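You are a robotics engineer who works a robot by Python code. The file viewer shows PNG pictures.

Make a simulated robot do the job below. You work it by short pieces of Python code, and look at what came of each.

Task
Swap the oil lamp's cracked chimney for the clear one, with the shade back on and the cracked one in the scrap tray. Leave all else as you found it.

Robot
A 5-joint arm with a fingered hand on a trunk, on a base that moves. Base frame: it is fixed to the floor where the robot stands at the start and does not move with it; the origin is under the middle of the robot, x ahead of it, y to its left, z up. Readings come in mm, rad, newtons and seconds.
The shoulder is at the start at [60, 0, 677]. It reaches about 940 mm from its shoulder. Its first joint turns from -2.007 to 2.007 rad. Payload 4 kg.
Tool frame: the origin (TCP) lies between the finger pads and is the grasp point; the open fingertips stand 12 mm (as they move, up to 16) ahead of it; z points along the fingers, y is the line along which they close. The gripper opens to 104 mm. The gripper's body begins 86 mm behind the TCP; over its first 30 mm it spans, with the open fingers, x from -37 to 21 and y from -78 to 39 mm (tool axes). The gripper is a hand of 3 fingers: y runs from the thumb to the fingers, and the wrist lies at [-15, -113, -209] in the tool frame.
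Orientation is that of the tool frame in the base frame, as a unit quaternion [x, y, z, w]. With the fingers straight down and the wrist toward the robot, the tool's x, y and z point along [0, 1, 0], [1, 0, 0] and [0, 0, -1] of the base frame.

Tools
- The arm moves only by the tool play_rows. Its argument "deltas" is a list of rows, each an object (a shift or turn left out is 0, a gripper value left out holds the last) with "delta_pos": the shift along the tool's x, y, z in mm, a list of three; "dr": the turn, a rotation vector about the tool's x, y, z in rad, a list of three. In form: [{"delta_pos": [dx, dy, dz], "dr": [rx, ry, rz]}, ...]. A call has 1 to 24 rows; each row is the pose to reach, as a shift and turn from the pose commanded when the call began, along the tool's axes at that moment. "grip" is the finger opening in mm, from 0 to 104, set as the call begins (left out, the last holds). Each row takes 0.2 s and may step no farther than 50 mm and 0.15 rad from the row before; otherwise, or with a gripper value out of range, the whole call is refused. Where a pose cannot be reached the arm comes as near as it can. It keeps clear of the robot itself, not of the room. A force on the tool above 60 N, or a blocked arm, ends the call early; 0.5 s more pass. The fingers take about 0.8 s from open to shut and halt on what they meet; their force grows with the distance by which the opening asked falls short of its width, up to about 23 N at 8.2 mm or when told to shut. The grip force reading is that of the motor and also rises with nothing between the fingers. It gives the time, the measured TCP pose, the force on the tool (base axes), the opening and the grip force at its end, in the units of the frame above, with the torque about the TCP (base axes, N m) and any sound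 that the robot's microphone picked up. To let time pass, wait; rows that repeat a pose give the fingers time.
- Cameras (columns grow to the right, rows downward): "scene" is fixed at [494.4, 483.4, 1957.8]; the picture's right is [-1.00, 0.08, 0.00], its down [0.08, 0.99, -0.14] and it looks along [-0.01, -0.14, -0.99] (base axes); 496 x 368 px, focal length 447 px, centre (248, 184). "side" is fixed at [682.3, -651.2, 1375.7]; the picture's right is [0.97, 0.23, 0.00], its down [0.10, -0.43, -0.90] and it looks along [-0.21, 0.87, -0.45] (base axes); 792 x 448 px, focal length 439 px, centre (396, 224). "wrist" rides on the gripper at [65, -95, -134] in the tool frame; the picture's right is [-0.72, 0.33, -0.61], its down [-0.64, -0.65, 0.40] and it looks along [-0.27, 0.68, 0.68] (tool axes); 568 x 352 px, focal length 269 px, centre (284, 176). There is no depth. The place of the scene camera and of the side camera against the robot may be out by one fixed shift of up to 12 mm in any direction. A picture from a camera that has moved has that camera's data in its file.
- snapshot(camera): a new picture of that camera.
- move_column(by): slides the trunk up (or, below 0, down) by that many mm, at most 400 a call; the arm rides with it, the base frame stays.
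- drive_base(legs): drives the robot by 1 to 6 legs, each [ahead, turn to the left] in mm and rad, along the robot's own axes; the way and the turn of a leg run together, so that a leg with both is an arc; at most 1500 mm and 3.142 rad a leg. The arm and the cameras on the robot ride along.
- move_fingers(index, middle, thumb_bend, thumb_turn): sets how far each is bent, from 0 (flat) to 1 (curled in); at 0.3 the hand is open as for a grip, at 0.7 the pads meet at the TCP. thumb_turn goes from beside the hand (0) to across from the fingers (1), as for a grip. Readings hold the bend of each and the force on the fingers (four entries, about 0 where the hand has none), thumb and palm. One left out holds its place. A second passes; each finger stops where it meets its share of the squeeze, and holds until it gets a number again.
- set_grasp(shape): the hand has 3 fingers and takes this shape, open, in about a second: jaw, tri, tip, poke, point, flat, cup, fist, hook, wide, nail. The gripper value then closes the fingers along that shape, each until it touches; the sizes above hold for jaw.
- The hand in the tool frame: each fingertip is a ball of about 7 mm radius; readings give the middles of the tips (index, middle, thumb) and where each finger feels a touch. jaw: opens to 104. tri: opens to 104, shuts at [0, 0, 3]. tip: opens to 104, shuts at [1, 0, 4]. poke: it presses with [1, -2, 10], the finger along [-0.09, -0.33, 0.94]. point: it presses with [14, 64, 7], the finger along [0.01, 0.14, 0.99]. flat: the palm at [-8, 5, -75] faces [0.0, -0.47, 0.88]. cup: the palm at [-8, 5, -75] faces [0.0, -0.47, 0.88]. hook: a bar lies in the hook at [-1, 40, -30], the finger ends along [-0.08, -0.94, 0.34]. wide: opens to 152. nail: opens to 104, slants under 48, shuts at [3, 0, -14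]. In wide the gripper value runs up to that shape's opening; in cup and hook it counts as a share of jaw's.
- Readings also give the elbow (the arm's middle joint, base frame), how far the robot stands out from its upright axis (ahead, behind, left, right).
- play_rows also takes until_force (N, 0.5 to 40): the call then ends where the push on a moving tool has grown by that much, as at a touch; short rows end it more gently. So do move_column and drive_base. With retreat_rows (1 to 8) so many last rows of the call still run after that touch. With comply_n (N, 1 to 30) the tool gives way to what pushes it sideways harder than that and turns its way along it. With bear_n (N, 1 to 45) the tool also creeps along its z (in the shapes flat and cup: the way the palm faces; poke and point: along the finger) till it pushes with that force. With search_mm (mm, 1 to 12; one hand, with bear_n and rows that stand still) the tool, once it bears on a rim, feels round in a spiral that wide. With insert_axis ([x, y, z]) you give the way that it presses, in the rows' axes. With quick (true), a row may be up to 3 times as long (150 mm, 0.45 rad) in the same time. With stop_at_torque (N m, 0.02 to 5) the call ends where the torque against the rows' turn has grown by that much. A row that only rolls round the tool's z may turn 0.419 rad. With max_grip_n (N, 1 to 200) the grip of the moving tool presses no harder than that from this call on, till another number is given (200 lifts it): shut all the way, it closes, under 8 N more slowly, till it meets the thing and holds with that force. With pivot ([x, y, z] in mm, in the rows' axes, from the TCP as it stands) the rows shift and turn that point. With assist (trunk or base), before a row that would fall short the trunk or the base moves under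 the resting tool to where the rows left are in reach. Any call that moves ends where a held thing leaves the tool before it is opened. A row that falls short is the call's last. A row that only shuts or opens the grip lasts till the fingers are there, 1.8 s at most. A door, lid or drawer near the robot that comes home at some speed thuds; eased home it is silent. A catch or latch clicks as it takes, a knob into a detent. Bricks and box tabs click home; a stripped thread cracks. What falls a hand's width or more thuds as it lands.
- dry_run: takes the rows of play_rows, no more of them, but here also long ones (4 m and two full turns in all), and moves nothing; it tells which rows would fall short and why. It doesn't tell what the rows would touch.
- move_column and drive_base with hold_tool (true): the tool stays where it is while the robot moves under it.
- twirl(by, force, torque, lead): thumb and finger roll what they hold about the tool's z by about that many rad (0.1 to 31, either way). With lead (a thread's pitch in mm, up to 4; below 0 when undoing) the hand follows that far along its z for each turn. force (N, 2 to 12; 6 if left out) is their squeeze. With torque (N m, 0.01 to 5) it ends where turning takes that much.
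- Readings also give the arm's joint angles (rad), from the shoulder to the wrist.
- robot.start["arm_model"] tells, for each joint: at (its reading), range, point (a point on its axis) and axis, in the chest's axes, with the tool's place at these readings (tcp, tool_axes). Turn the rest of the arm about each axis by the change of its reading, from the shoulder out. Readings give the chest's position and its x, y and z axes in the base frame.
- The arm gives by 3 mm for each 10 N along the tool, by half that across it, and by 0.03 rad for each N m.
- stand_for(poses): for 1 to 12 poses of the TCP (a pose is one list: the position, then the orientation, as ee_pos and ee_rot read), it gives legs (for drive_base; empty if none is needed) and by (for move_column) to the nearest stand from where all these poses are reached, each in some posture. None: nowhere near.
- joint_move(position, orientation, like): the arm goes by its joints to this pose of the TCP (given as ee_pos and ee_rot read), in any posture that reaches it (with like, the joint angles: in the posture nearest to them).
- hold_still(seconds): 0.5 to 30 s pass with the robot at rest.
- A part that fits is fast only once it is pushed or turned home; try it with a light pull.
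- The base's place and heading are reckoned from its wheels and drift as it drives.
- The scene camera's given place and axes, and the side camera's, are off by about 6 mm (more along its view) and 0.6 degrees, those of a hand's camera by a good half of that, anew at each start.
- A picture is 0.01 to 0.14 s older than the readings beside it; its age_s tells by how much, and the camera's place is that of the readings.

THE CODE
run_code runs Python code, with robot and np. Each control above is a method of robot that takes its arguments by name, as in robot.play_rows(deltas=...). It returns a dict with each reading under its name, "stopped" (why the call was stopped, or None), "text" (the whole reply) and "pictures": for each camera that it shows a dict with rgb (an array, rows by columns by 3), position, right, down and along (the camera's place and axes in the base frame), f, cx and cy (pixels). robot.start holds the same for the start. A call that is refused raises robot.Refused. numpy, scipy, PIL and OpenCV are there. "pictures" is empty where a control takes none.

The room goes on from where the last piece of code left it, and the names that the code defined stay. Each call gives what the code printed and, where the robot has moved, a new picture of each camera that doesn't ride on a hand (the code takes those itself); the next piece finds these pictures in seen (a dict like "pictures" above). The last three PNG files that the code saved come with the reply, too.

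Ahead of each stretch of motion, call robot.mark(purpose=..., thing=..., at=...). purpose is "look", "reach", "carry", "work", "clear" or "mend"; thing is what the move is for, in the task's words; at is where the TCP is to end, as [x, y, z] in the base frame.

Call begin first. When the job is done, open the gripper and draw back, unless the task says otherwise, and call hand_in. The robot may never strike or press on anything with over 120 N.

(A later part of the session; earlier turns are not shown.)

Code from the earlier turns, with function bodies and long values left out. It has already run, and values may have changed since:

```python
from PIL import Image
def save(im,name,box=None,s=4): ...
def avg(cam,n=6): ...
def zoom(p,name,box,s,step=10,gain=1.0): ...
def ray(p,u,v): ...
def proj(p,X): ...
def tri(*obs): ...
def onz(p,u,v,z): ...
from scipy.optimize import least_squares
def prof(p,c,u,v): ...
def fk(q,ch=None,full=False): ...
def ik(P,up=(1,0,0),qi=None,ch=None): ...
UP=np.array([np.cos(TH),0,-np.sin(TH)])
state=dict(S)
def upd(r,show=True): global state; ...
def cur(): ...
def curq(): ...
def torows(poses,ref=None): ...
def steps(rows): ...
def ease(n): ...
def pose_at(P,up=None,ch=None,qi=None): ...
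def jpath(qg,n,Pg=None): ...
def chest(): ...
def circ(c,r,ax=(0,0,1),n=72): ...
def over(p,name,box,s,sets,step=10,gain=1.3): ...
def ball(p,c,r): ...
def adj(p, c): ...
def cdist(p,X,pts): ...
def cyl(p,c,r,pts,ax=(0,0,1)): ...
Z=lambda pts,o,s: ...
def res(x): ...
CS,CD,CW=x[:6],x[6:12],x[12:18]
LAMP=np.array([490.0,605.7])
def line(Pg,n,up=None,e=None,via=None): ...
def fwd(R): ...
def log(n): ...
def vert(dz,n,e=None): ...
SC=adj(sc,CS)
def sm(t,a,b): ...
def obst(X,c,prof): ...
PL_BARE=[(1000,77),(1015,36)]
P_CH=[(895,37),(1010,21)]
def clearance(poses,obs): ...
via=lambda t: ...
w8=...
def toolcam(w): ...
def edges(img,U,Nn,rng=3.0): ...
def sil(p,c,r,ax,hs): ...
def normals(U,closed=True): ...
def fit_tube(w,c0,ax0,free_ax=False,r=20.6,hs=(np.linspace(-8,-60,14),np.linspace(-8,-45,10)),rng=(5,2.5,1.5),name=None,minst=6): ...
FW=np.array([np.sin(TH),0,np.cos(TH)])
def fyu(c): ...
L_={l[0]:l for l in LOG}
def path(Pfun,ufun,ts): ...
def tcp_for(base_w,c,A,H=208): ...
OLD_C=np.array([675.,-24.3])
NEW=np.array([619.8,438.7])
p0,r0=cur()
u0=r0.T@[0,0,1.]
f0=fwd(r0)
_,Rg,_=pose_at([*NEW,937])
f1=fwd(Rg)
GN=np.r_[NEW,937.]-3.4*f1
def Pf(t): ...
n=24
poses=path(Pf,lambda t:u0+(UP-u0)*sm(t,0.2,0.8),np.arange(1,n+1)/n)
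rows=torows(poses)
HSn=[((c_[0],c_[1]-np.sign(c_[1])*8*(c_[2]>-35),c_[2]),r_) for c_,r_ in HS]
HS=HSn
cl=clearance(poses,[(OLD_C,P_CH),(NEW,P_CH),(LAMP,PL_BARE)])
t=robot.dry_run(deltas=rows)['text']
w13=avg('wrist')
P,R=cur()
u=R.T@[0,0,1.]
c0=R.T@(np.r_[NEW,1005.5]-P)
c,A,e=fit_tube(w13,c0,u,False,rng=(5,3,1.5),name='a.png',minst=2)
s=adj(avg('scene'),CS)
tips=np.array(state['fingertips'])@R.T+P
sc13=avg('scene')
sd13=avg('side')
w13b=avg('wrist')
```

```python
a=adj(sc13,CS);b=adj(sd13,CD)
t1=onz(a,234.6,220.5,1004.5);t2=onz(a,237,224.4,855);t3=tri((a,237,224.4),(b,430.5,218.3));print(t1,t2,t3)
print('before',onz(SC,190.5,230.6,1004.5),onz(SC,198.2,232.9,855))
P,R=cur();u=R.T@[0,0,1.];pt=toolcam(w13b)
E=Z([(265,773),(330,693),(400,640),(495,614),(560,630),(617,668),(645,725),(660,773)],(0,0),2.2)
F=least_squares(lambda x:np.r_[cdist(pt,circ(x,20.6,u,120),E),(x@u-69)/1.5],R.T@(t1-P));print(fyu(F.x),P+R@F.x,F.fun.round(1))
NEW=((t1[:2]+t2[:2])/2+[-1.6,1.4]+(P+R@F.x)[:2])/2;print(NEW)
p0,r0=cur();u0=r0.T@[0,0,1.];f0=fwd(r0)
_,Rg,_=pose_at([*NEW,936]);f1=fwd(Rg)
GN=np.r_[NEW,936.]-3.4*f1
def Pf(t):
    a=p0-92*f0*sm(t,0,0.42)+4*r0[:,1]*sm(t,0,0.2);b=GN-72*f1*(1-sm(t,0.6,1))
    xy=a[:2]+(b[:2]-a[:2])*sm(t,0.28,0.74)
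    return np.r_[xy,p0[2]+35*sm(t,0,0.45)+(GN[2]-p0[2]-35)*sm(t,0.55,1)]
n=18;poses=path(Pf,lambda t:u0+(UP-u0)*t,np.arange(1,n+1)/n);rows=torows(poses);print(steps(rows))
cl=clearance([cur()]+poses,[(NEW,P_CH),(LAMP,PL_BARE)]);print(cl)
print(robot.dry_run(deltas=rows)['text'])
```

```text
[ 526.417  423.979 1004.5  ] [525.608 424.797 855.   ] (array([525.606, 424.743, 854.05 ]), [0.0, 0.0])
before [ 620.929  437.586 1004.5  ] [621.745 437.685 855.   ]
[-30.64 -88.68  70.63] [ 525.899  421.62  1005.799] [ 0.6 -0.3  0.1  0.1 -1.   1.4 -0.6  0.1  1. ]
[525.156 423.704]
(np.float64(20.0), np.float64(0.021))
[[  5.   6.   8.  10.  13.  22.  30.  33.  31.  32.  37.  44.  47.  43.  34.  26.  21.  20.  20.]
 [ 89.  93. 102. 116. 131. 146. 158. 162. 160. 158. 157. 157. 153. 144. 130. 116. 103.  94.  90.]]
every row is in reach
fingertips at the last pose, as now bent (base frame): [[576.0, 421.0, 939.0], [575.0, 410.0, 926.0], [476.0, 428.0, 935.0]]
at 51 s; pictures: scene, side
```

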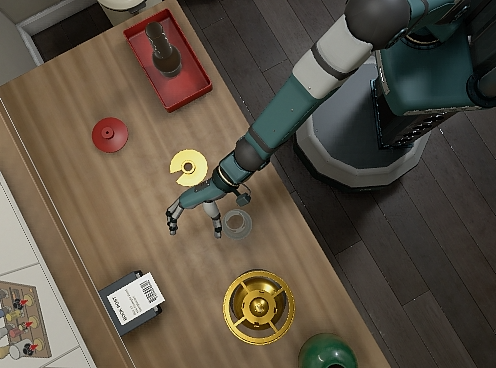

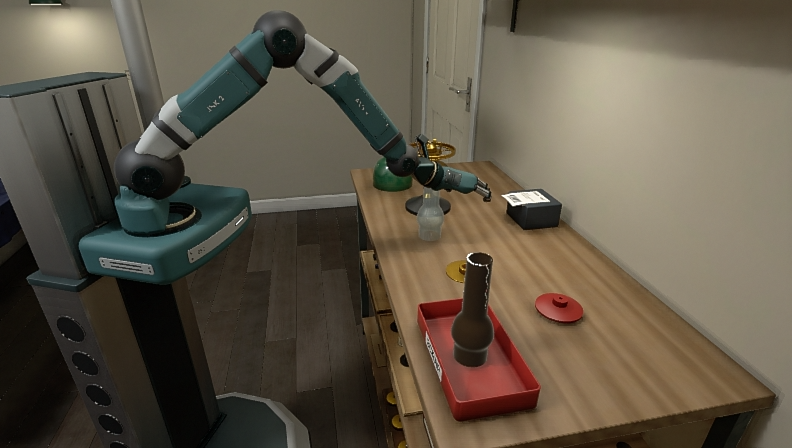

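```python
def Pf(t):
    a=p0-92*f0*sm(t,0,0.58)+4*r0[:,1]*sm(t,0,0.25);b=GN-58*f1
    xy=a[:2]+(b[:2]-a[:2])*sm(t,0.38,1)
    return np.r_[xy,p0[2]+32*sm(t,0,0.65)]
n=13;poses=path(Pf,lambda t:u0+(UP-u0)*t,np.arange(1,n+1)/n);rows=torows(poses);print(steps(rows))
cl=clearance([cur()]+poses,[(NEW,P_CH),(LAMP,PL_BARE)]);print(cl)
if cl[0,4:].min()>10:
    robot.mark(purpose='mend',thing='clear chimney',at=poses[-1][0].tolist())
    upd(robot.play_rows(deltas=rows));log('pre new')
    w14=avg('wrist');P,R=cur();u=R.T@[0,0,1.]
    c0=R.T@(np.r_[NEW,1004.5]-P);print(fyu(c0))
    c,A,e=fit_tube(w14,c0,u,False,rng=(5,3,1.5),name='a.png',minst=2,hs=(np.linspace(-5,-60,14),np.linspace(-5,-45,10)));print(fyu(c),e,'world',P+R@c)
    zoom(w14,'b.png',(120,120,400,352),4,gain=1.2)
```

```text
(np.float64(19.7), np.float64(0.021))
[[  5.   6.   8.  10.  13.  22.  30.  31.  27.  26.  30.  36.  42.  44.]
 [ 89.  93. 102. 116. 131. 146. 157. 160. 156. 151. 148. 146. 145. 145.]]
{'stopped': None, 'clock': 53.7, 'ee_pos': [519.3, 360.4, 968.8], 'ee_rot': [0.699, 0.576, 0.328, -0.268], 'contact_force': [0.4, 0.9, -0.3], 'moment': [0.02, -0.02, -0.01], 'width': 84.5, 'grasp_force': 0.1, 'finger forces': [0.0, 0.0, 0.0, 0.1, 0.0, 0.0], 'fingertips': [[7.6, 50.0, 3.5], [-10.6, 49.9, 4.2], [0.4, -50.7, 2.6]], 'chest position': [0.9, -0.4, 1100.4]}
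[]
pre new read [519.3 360.4 968.8] fk [519.439 360.625 968.522] up [ 0.767  0.003 -0.641] [ 0.767  0.002 -0.641]
[63.32 -6.33 35.58]
[60.73 -5.87 37.09] 0.61 world [ 525.109  421.061 1006.003]
at 54 s; pictures: scene, side, a.png, b.png
```

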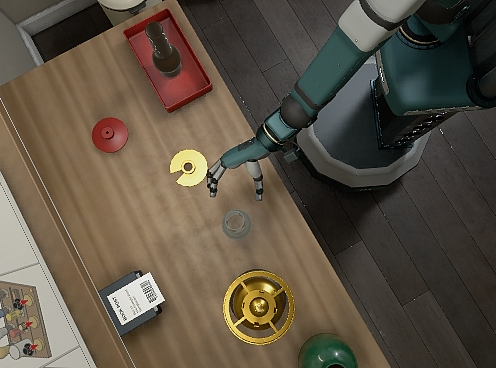

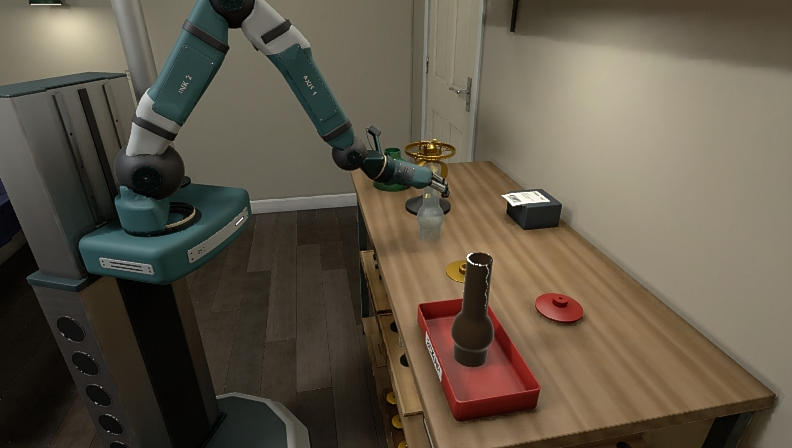

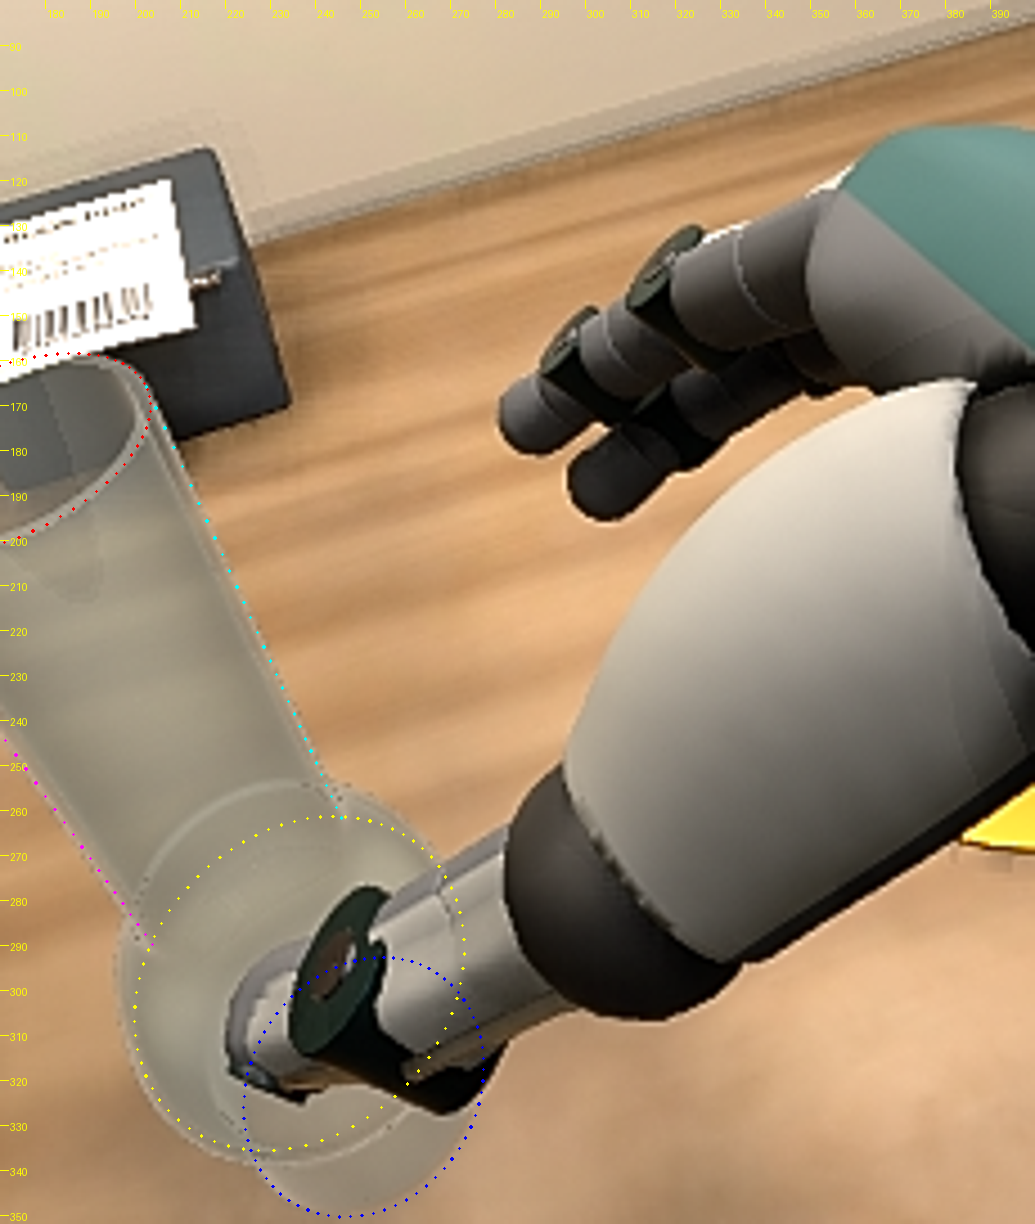

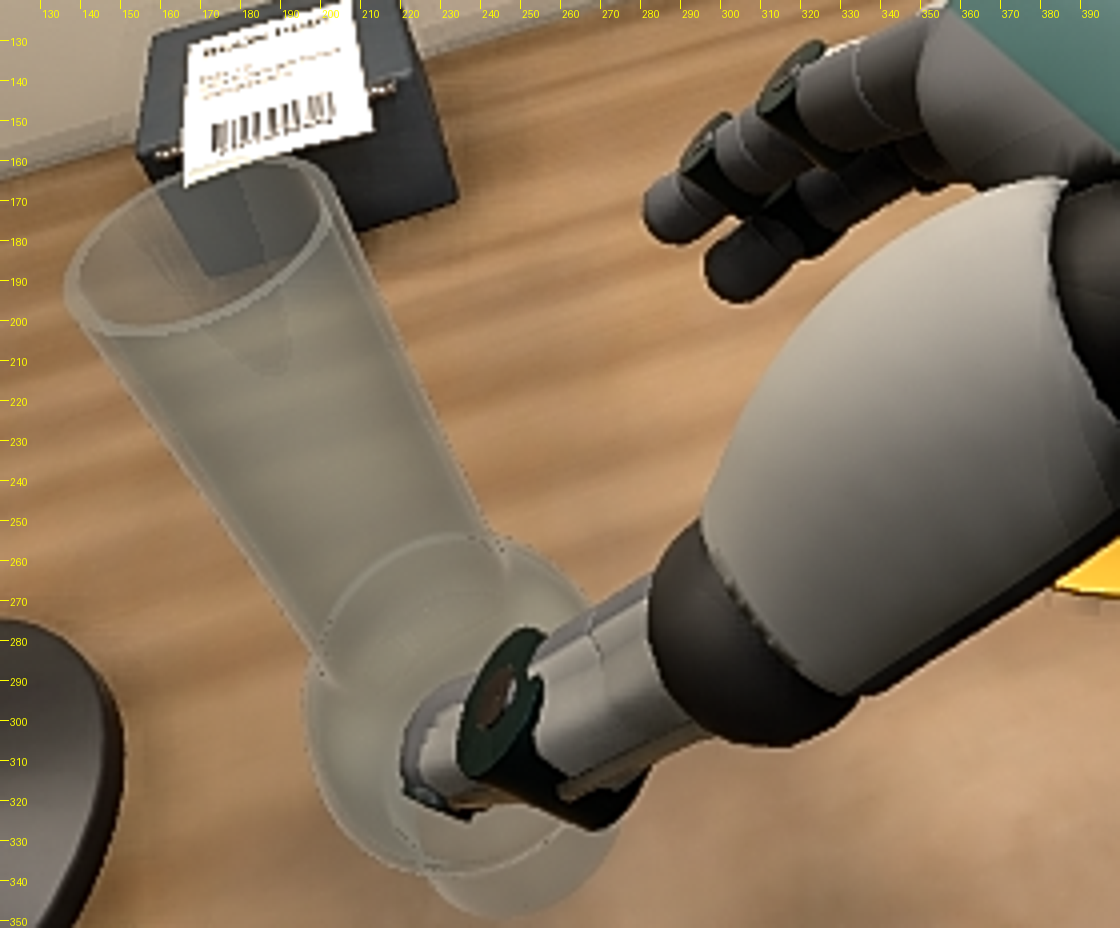

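```python
NEW=np.array([525.2,422.2]);GN=np.r_[NEW,936.]-3.4*f1
robot.mark(purpose='reach',thing='clear chimney',at=GN.tolist())
upd(robot.play_rows(deltas=torows(line(GN,8)),grip=66));log('at new')
w15=avg('wrist');P,R=cur();u=R.T@[0,0,1.]
c0=R.T@(np.r_[NEW,1005.]-P);print(fyu(c0))
c,A,e=fit_tube(w15,c0,u,False,rng=(5,3,1.5),name='a.png',minst=2);print(fyu(c),fyu(A*100),e,'grasp level',fyu(c-A*(c@UP)),'world',P+R@c)
s=adj(avg('scene'),CS);tips=np.array(state['fingertips'])@R.T+P;over(s,'c.png',(200,185,280,255),12,[circ(P+R@c,20.6),np.vstack([ball(s,t,7) for t in tips])])
```

```text
{'stopped': None, 'clock': 55.8, 'ee_pos': [523.0, 422.0, 936.2], 'ee_rot': [0.679, 0.601, 0.315, -0.281], 'contact_force': [0.0, 0.1, -0.6], 'moment': [-0.02, -0.01, 0.01], 'width': 66.2, 'grasp_force': 0.0, 'finger forces': [0.1, 0.0, 0.1, 0.0, 0.1, 0.0], 'fingertips': [[5.8, 40.0, 4.2], [-11.5, 41.2, 4.1], [0.2, -41.2, 2.6]], 'chest position': [0.9, -0.4, 1100.4]}
[]
at new read [523.  422.  936.2] fk [523.304 419.802 935.675] up [ 0.765 -0.003 -0.644] [ 0.767 -0.001 -0.642]
[ 0.37  1.96 68.81]
[ 0.91  0.64 70.66] [ -0.13  -0.3  100.  ] 0.4 grasp level [1.   0.85 0.  ] world [ 523.961  422.896 1006.854]
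at 56 s; pictures: scene, side, a.png, c.png
```

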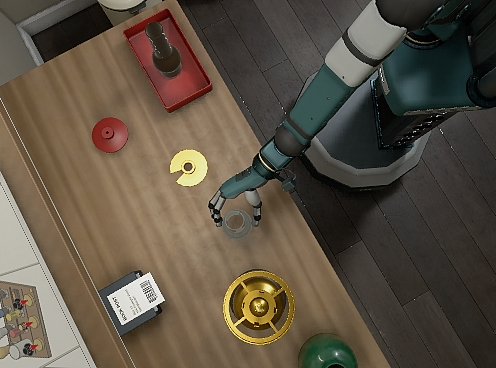

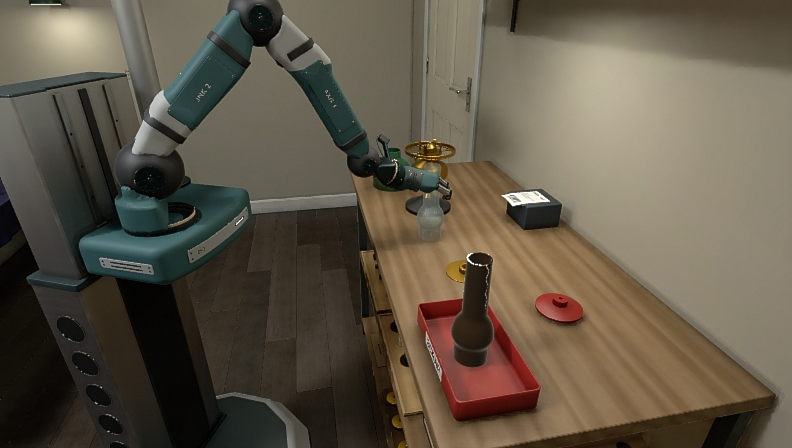

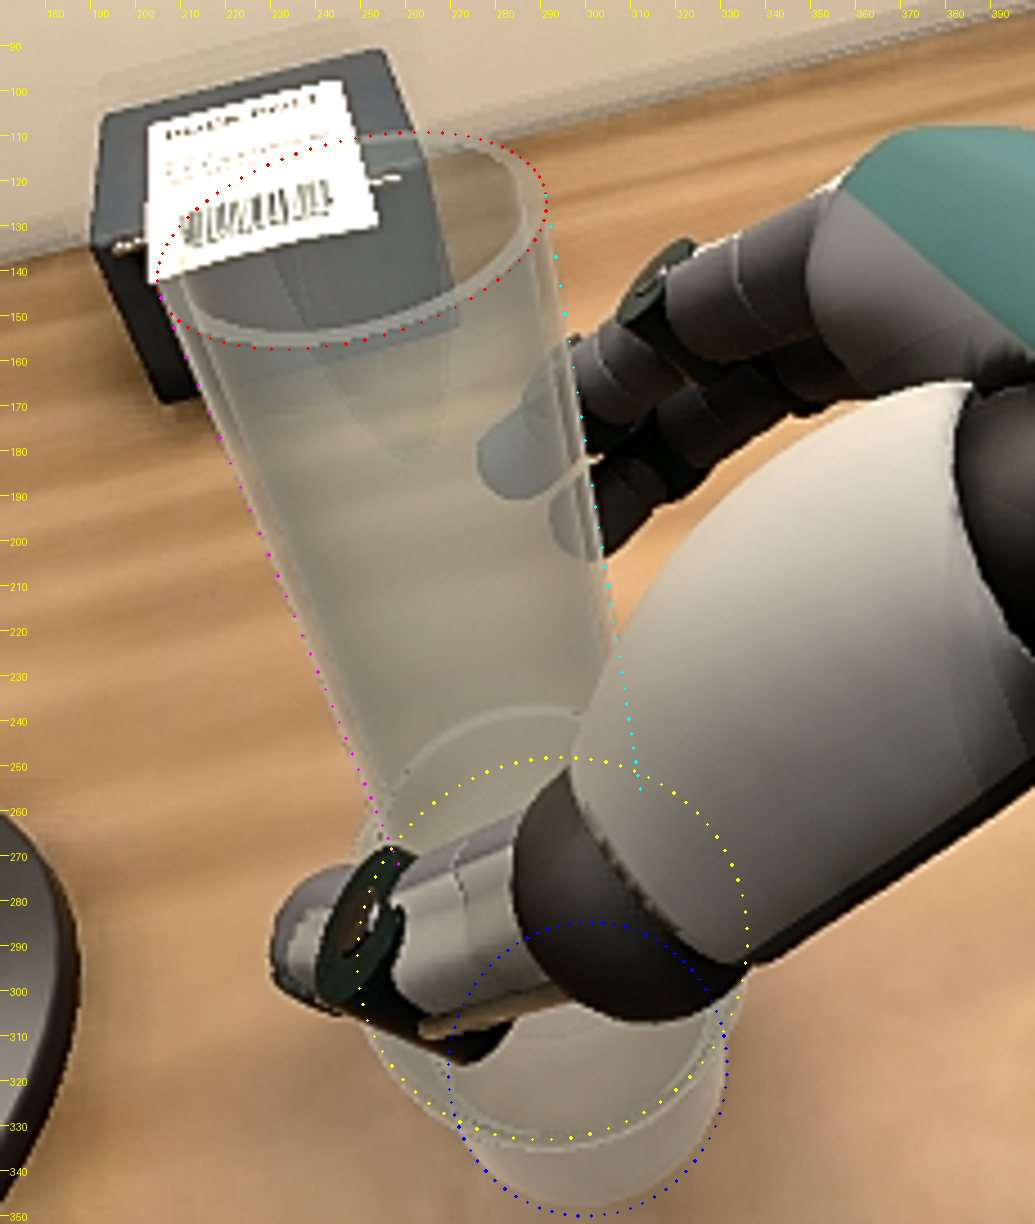

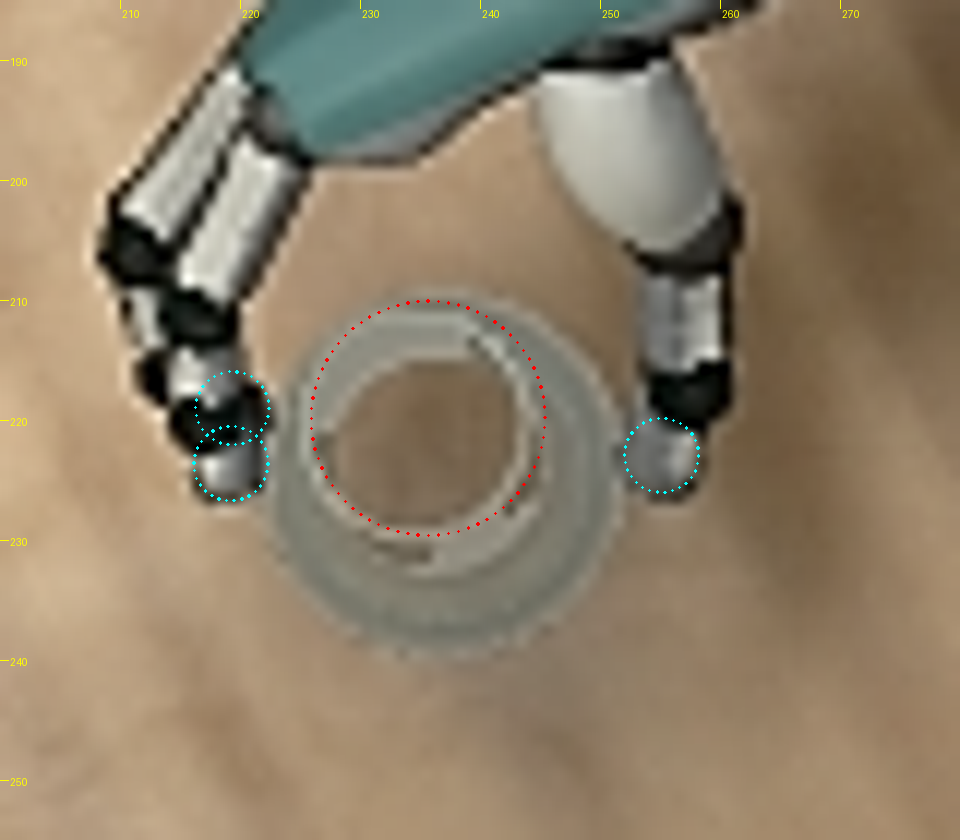

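```python
for r_ in (20.4,20.6,20.8,21.0,21.2):
    c_,A_,e=fit_tube(w15,c,u,False,r=r_,rng=(2,1.2),minst=2);c8,A8,e8=fit_tube(w8,UP*68+FW*4,L_['at old'][4].T@[0,0,1.],False,r=r_,rng=(2,1.2))
    print(r_,fyu(c_),e,'| old',fyu(c8),e8)
I=Image.new('RGB',(1400,1100))
for i,w in enumerate((w8,w15)):
    J=zoom(w,'t.png',(195,100,335,352),4.3,gain=1.3);I.paste(J,(i*700,0))
I.save('a.png')
sc15=avg('scene');zoom(sc15,'b.png',(205,195,270,250),16,gain=1.3)
```

```text
20.4 [ 0.34 -0.21 71.29] 0.29 | old [ 3.55 -0.85 68.44] 0.47
20.6 [ 0.98  0.75 70.66] 0.29 | old [ 4.12 -0.03 67.85] 0.42
20.8 [ 1.58  1.64 70.08] 0.28 | old [ 4.82  1.04 67.14] 0.36
21.0 [ 2.18  2.57 69.47] 0.29 | old [ 5.3   1.64 66.66] 0.38
21.2 [ 2.8   3.48 68.86] 0.29 | old [ 6.1   2.87 65.86] 0.37
at 56 s; pictures: t.png, a.png, b.png
```

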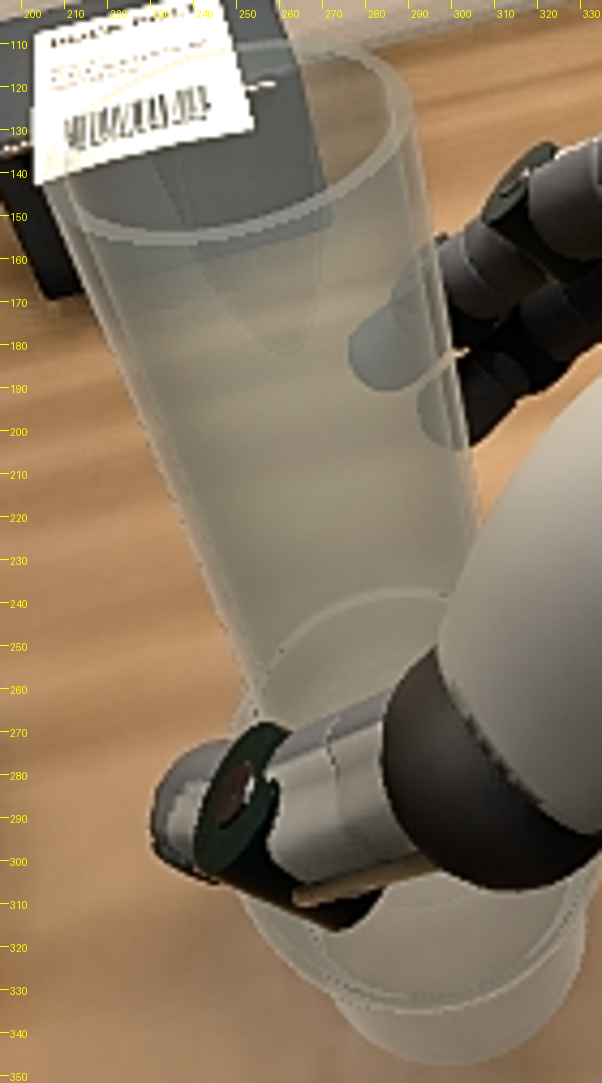

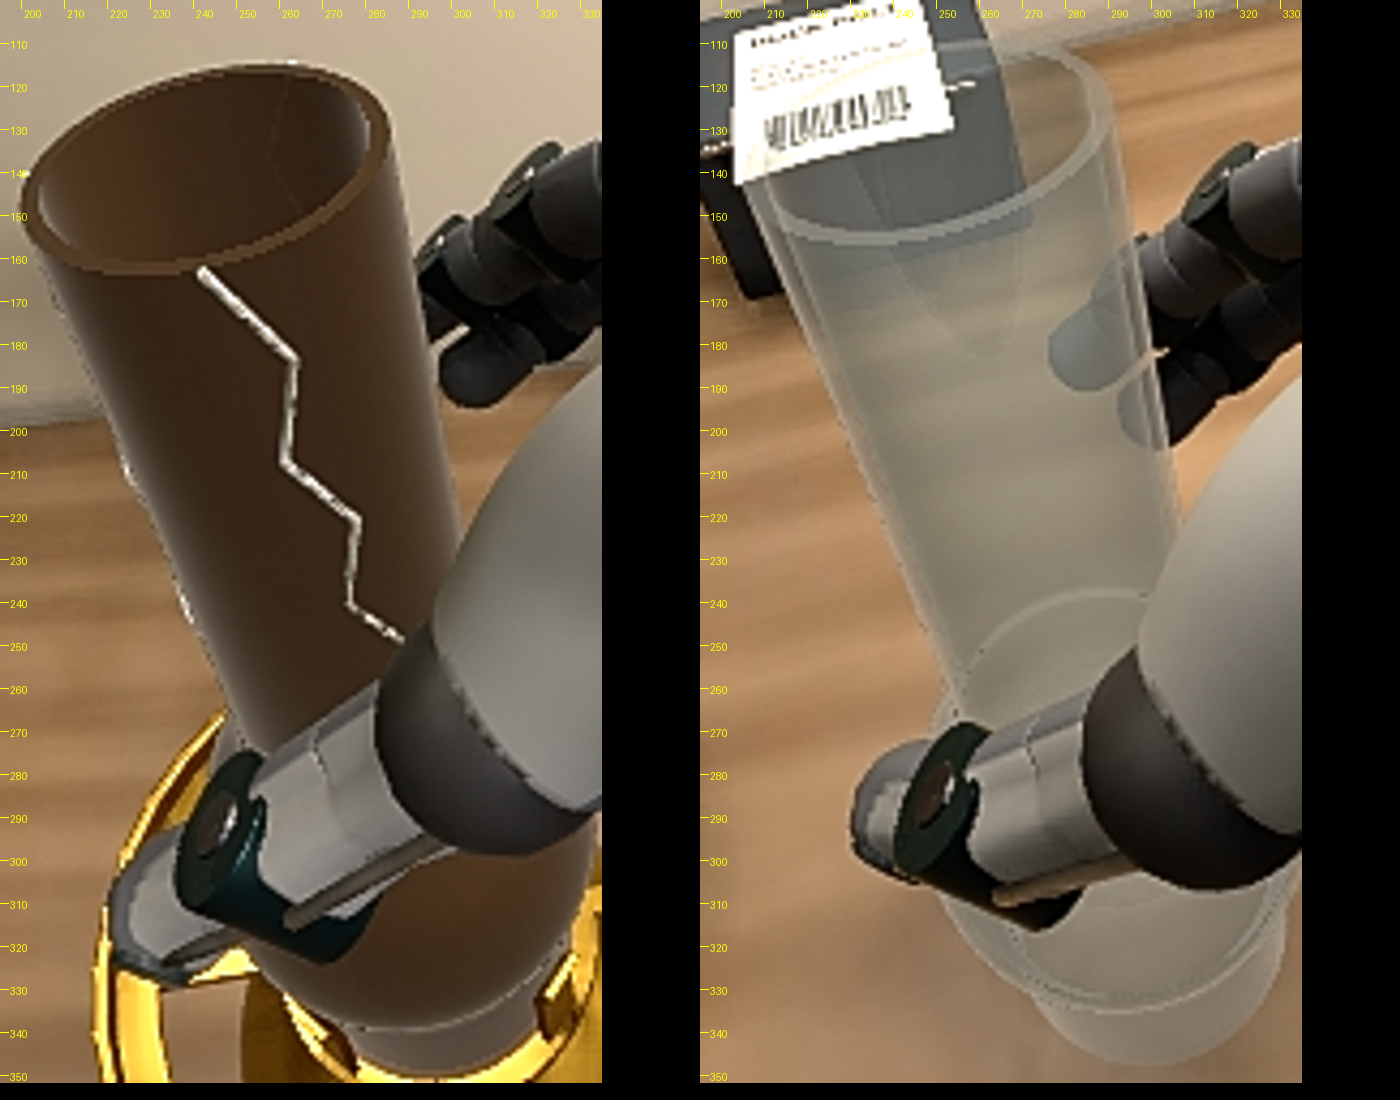

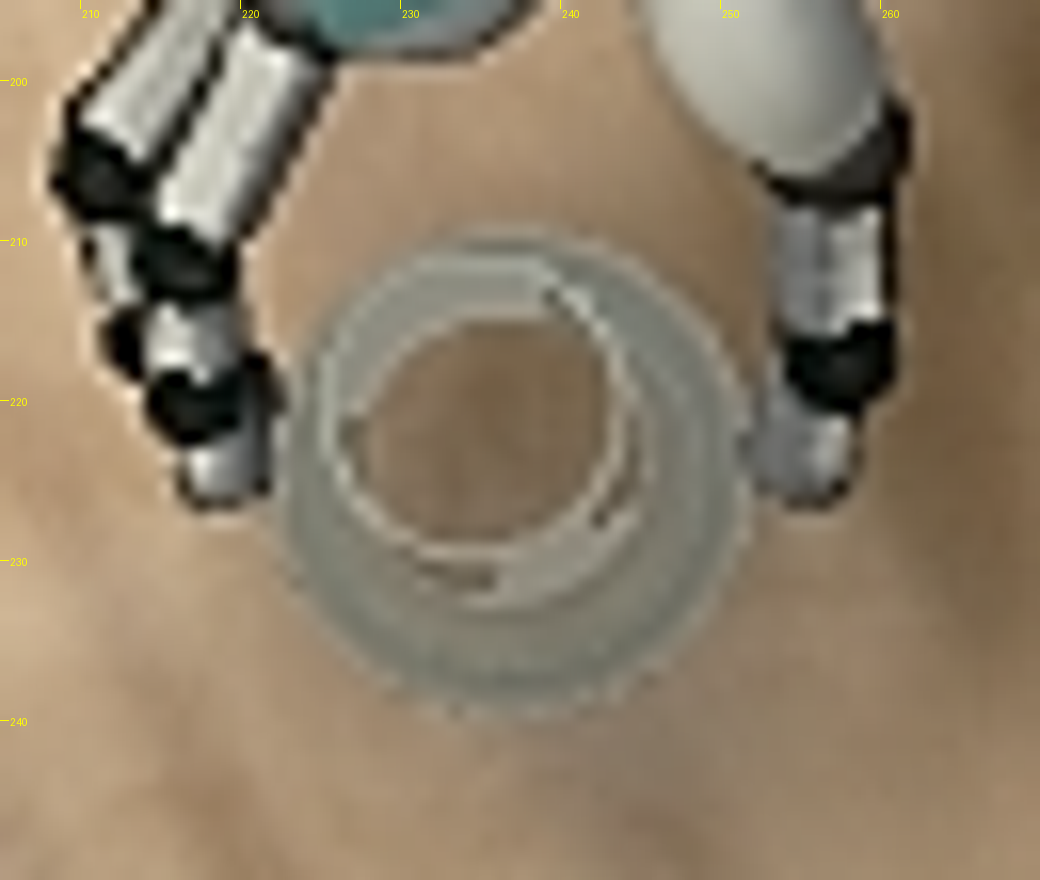

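```python
d=(FW*-0.8+np.array([0,2.8,0])).round(2).tolist()
robot.mark(purpose='reach',thing='clear chimney',at=(cur()[0]+cur()[1]@d).tolist())
upd(robot.play_rows(deltas=[{'delta_pos':d}]*11,grip=33,max_grip_n=11));log('new grasp')
w16=avg('wrist');u=cur()[1].T@[0,0,1.]
c,A,e=fit_tube(w16,UP*69+FW*3,u,True,r=21.0,rng=(5,3,1.5),name='a.png',minst=2);print(fyu(c),fyu(A*100),e,'grasp level',fyu(c-A*(c@UP)))
zoom(avg('scene'),'b.png',(205,195,270,250),14,gain=1.3)
```

```text
{'stopped': None, 'clock': 58.1, 'ee_pos': [524.6, 420.0, 935.2], 'ee_rot': [0.679, 0.601, 0.315, -0.279], 'contact_force': [-0.9, 0.3, 1.0], 'moment': [0.01, -0.01, -0.02], 'width': 37.7, 'grasp_force': 10.8, 'finger forces': [5.7, 3.7, 0.1, 0.1, 9.1, 0.0], 'fingertips': [[6.3, 26.0, 4.0], [-10.5, 26.5, 4.1], [-0.5, -25.9, 2.5]], 'chest position': [1.0, -0.4, 1100.4]}
['mean force: [0.08, 0.09, 0.14]', 'touch: [[5.8, 21.4, 3.0], [-9.5, 20.6, 5.1], [-0.2, -20.7, 3.4]]']
new grasp read [524.6 420.  935.2] fk [525.139 418.863 934.299] up [ 0.764 -0.    -0.646] [ 0.765 -0.001 -0.644]
[ 4.53  2.94 69.31] [ 6.19  7.53 99.52] 0.66 grasp level [ 0.24 -2.28  0.33]
at 58 s; pictures: scene, side, a.png, b.png
```

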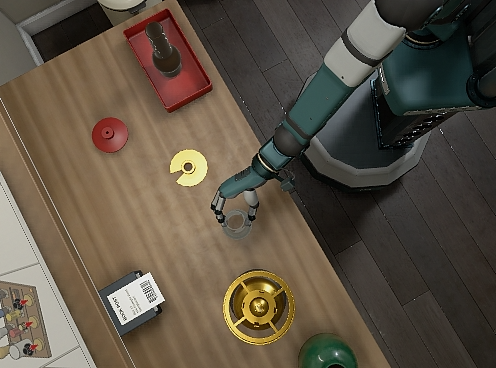

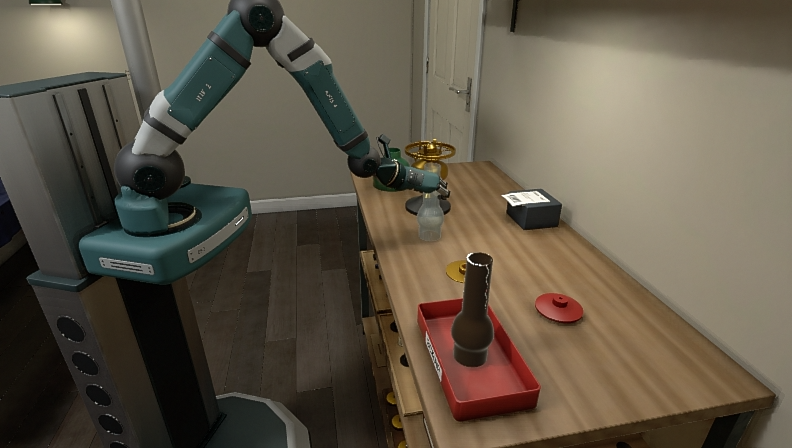

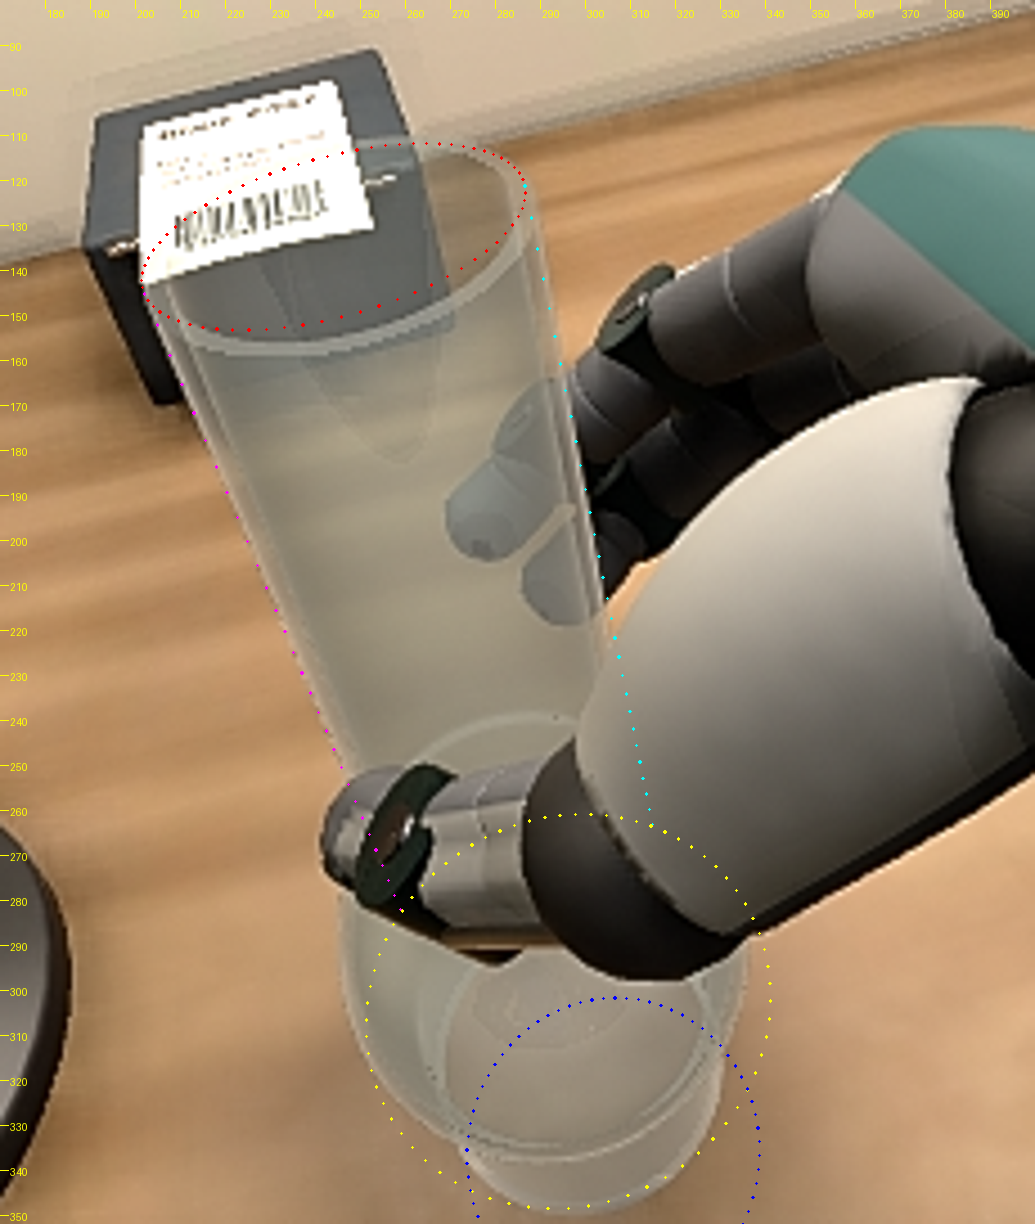

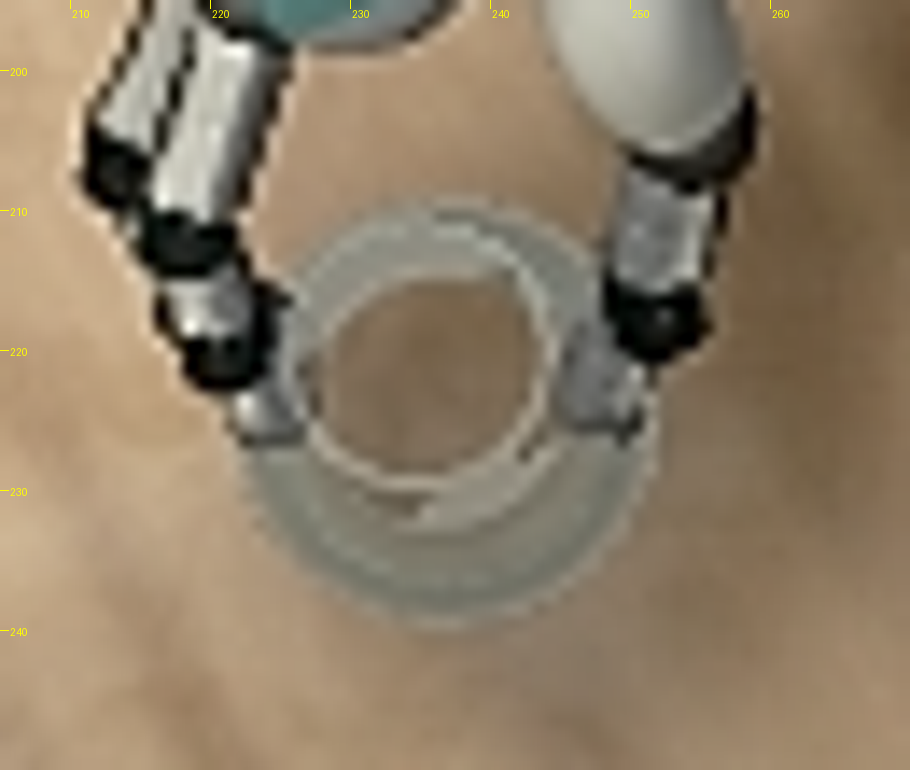

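```python
LAMP=np.array([488.4,607.2])
p0,r0=cur();pf,_=fk(curq(),chest());u0=r0.T@[0,0,1.];U_NEW=u0.copy()
_,Rg,_=pose_at([*LAMP,1160]);fL=fwd(Rg)
Pg=np.r_[LAMP,1162.]-3.1*fL+(p0-pf)*0.5
def Pf(t): return np.r_[p0[:2]+(Pg[:2]-p0[:2])*sm(t,0.3,0.92),p0[2]+(1178-p0[2])*sm(t,0,0.66)+(Pg[2]-1178)*sm(t,0.7,1)]
n=22;poses=path(Pf,lambda t:u0,np.arange(1,n+1)/n);rows=torows(poses);print(steps(rows))
print(np.array([[np.linalg.norm(p[:2]-LAMP),p[2]-139] for p,R in poses]).T.round(0))
robot.mark(purpose='carry',thing='clear chimney',at=[Pg[0],Pg[1],1121])
upd(robot.play_rows(deltas=rows));log('over gallery')
w17=avg('wrist');sc17=avg('scene');sd17=avg('side')
I=Image.new('RGB',(1500,1100))
for i,w in enumerate((w16,w17)):
    J=zoom(w,'a.png',(195,100,365,352),4.3,gain=1.2);I.paste(J,(i*750,0))
I.save('a.png')
zoom(sc17,'b.png',(215,265,305,355),11);zoom(sd17,'c.png',(395,50,470,175),10,gain=1.3)
```

```text
(np.float64(26.9), np.float64(0.027))
[[ 191.  191.  191.  191.  191.  191.  190.  186.  177.  163.  146.  127.  106.   84.   63.   44.   27.   15.    6.    3.    3.    3.]
 [ 799.  807.  821.  839.  861.  885.  911.  937.  962.  985. 1005. 1021. 1032. 1038. 1039. 1039. 1037. 1034. 1030. 1027. 1024. 1023.]]
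{'stopped': None, 'clock': 62.9, 'ee_pos': [491.1, 603.2, 1162.4], 'ee_rot': [0.607, 0.674, 0.281, -0.314], 'contact_force': [0.7, -0.4, -1.8], 'moment': [-0.03, 0.0, -0.01], 'width': 37.9, 'grasp_force': 10.8, 'finger forces': [5.6, 3.3, 0.0, 0.0, 9.0, 0.0], 'fingertips': [[6.3, 26.0, 4.0], [-10.5, 26.5, 4.1], [-0.5, -25.9, 2.5]], 'chest position': [0.9, -0.4, 1100.4]}
['touch: [[6.8, 20.7, 3.1], [-9.7, 21.0, 4.7], [0.4, -21.4, 3.4]]']
over gallery read [ 491.1  603.2 1162.4] fk [ 491.129  603.568 1163.267] up [ 0.764 -0.002 -0.645] [ 0.763 -0.002 -0.646]
at 63 s; pictures: scene, side, a.png, b.png, c.png
```

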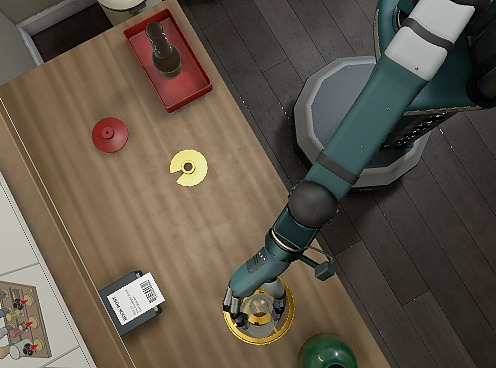

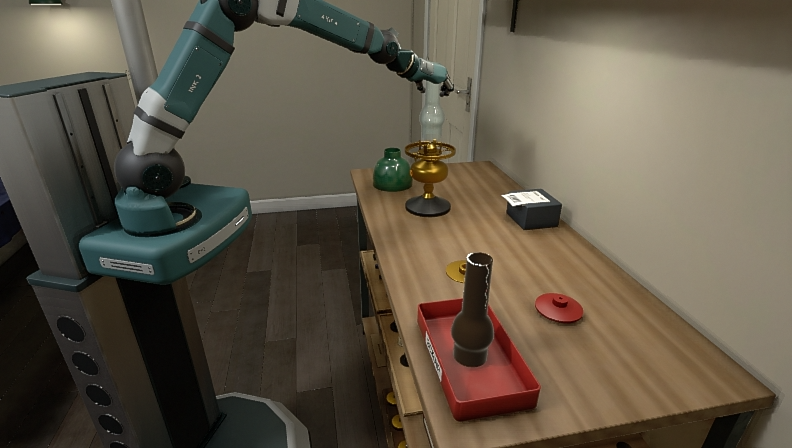

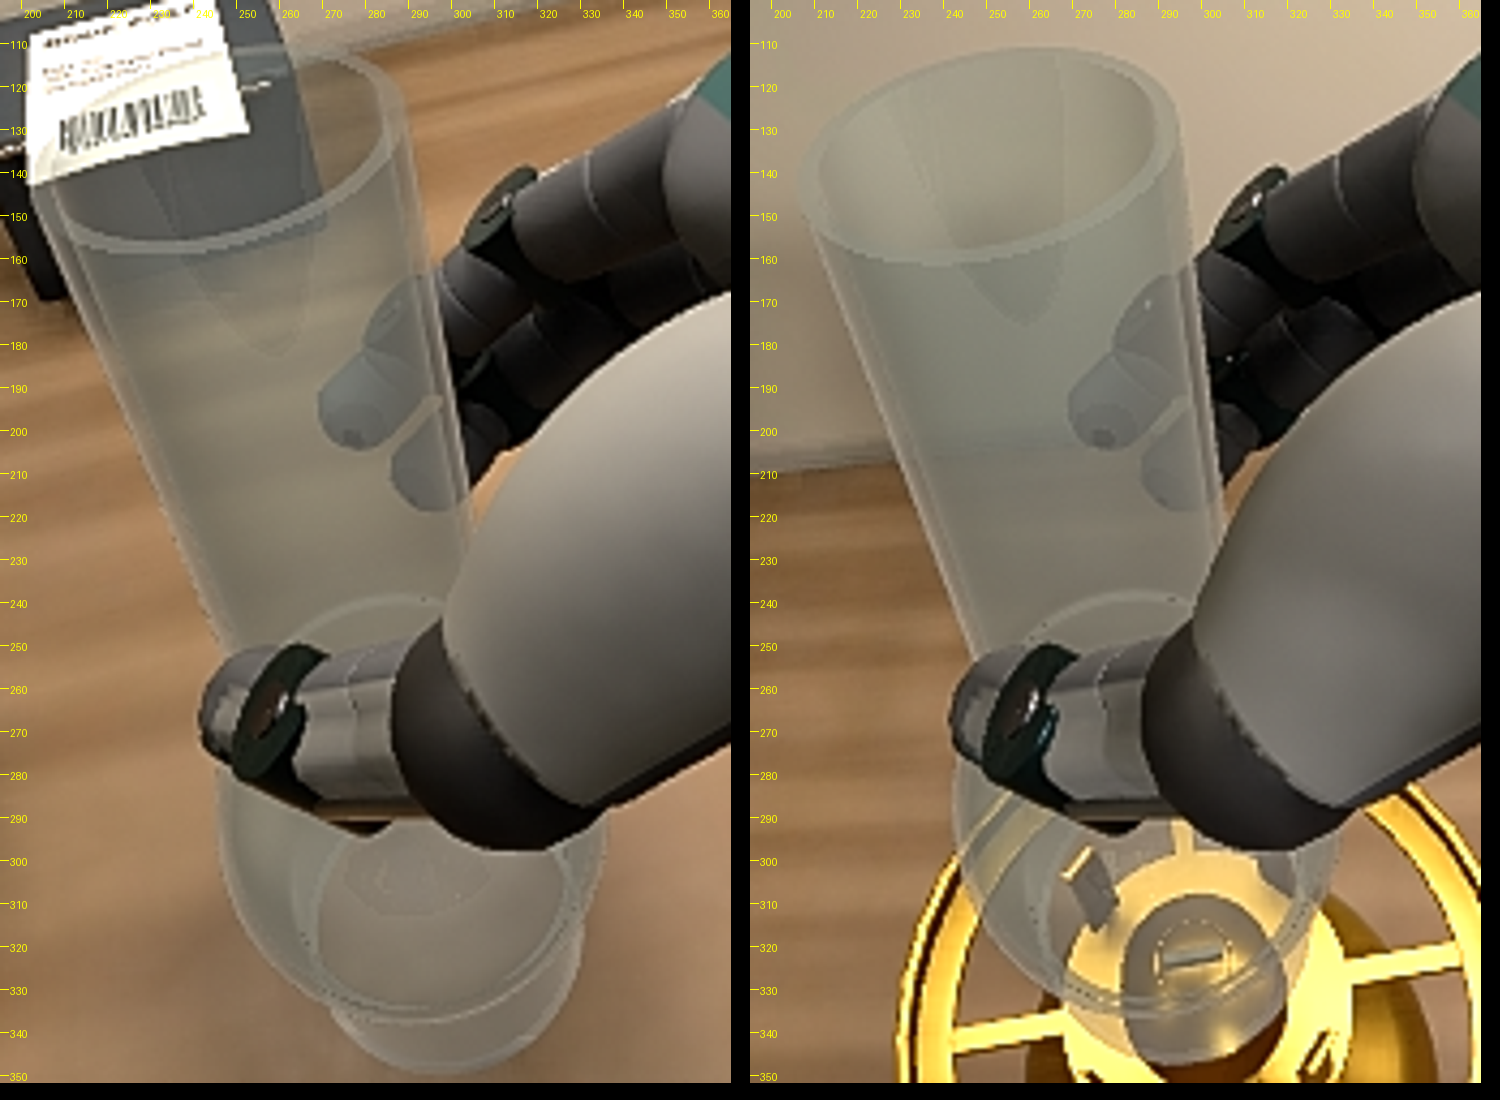

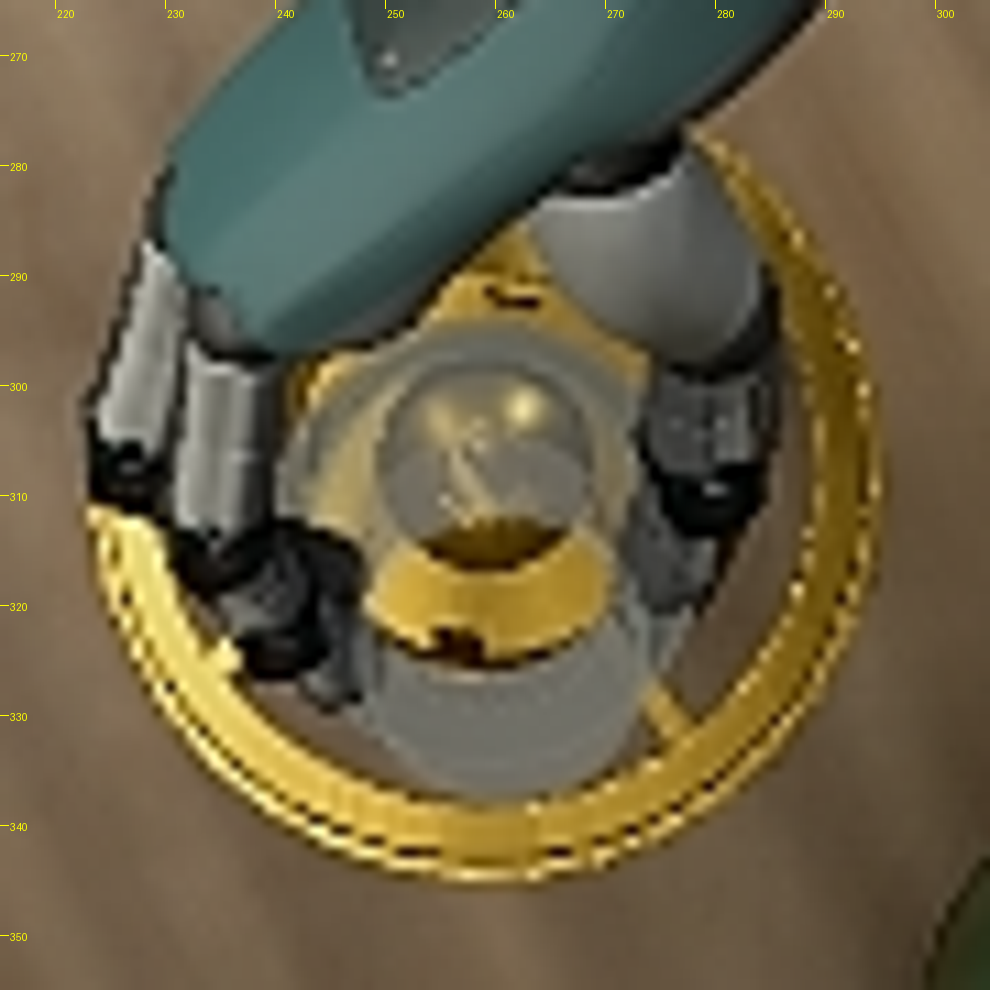

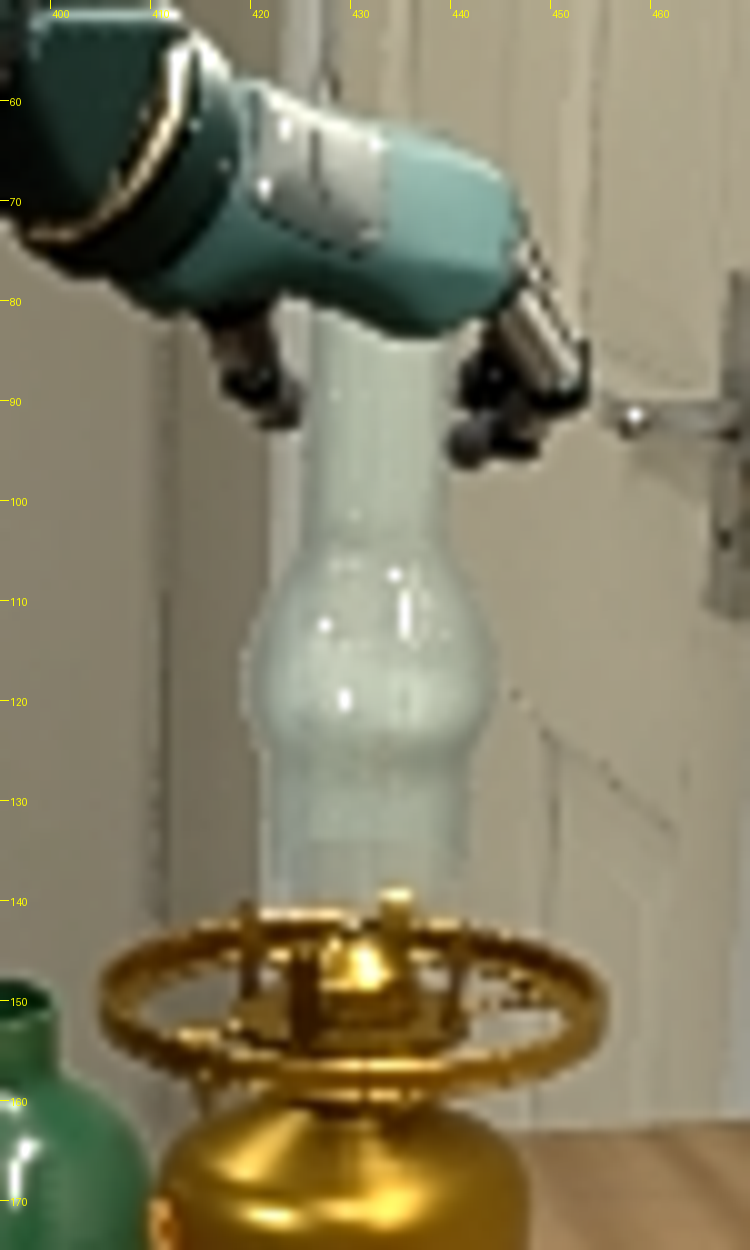

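```python
zoom(w17,'a.png',(225,275,380,352),9,gain=1.0)
zoom(w16,'b.png',(225,275,380,352),9,gain=1.2)
u=cur()[1].T@[0,0,1.]
c,A,e=fit_tube(w17,UP*70+FW*0.5,UP-0.04*FW,True,r=21.0,rng=(3,2,1.2),name='c.png',minst=1.5);print(fyu(c),fyu(A*100),e,'grasp level',fyu(c-A*(c@UP)),'base',fyu(c-208*A))
```

```text
[-0.12  0.1  69.8 ] [-3.07 -0.38 99.95] 0.15 grasp level [2.02 0.36 0.03] base [   6.26    0.88 -138.1 ]
at 63 s; pictures: a.png, b.png, c.png
```

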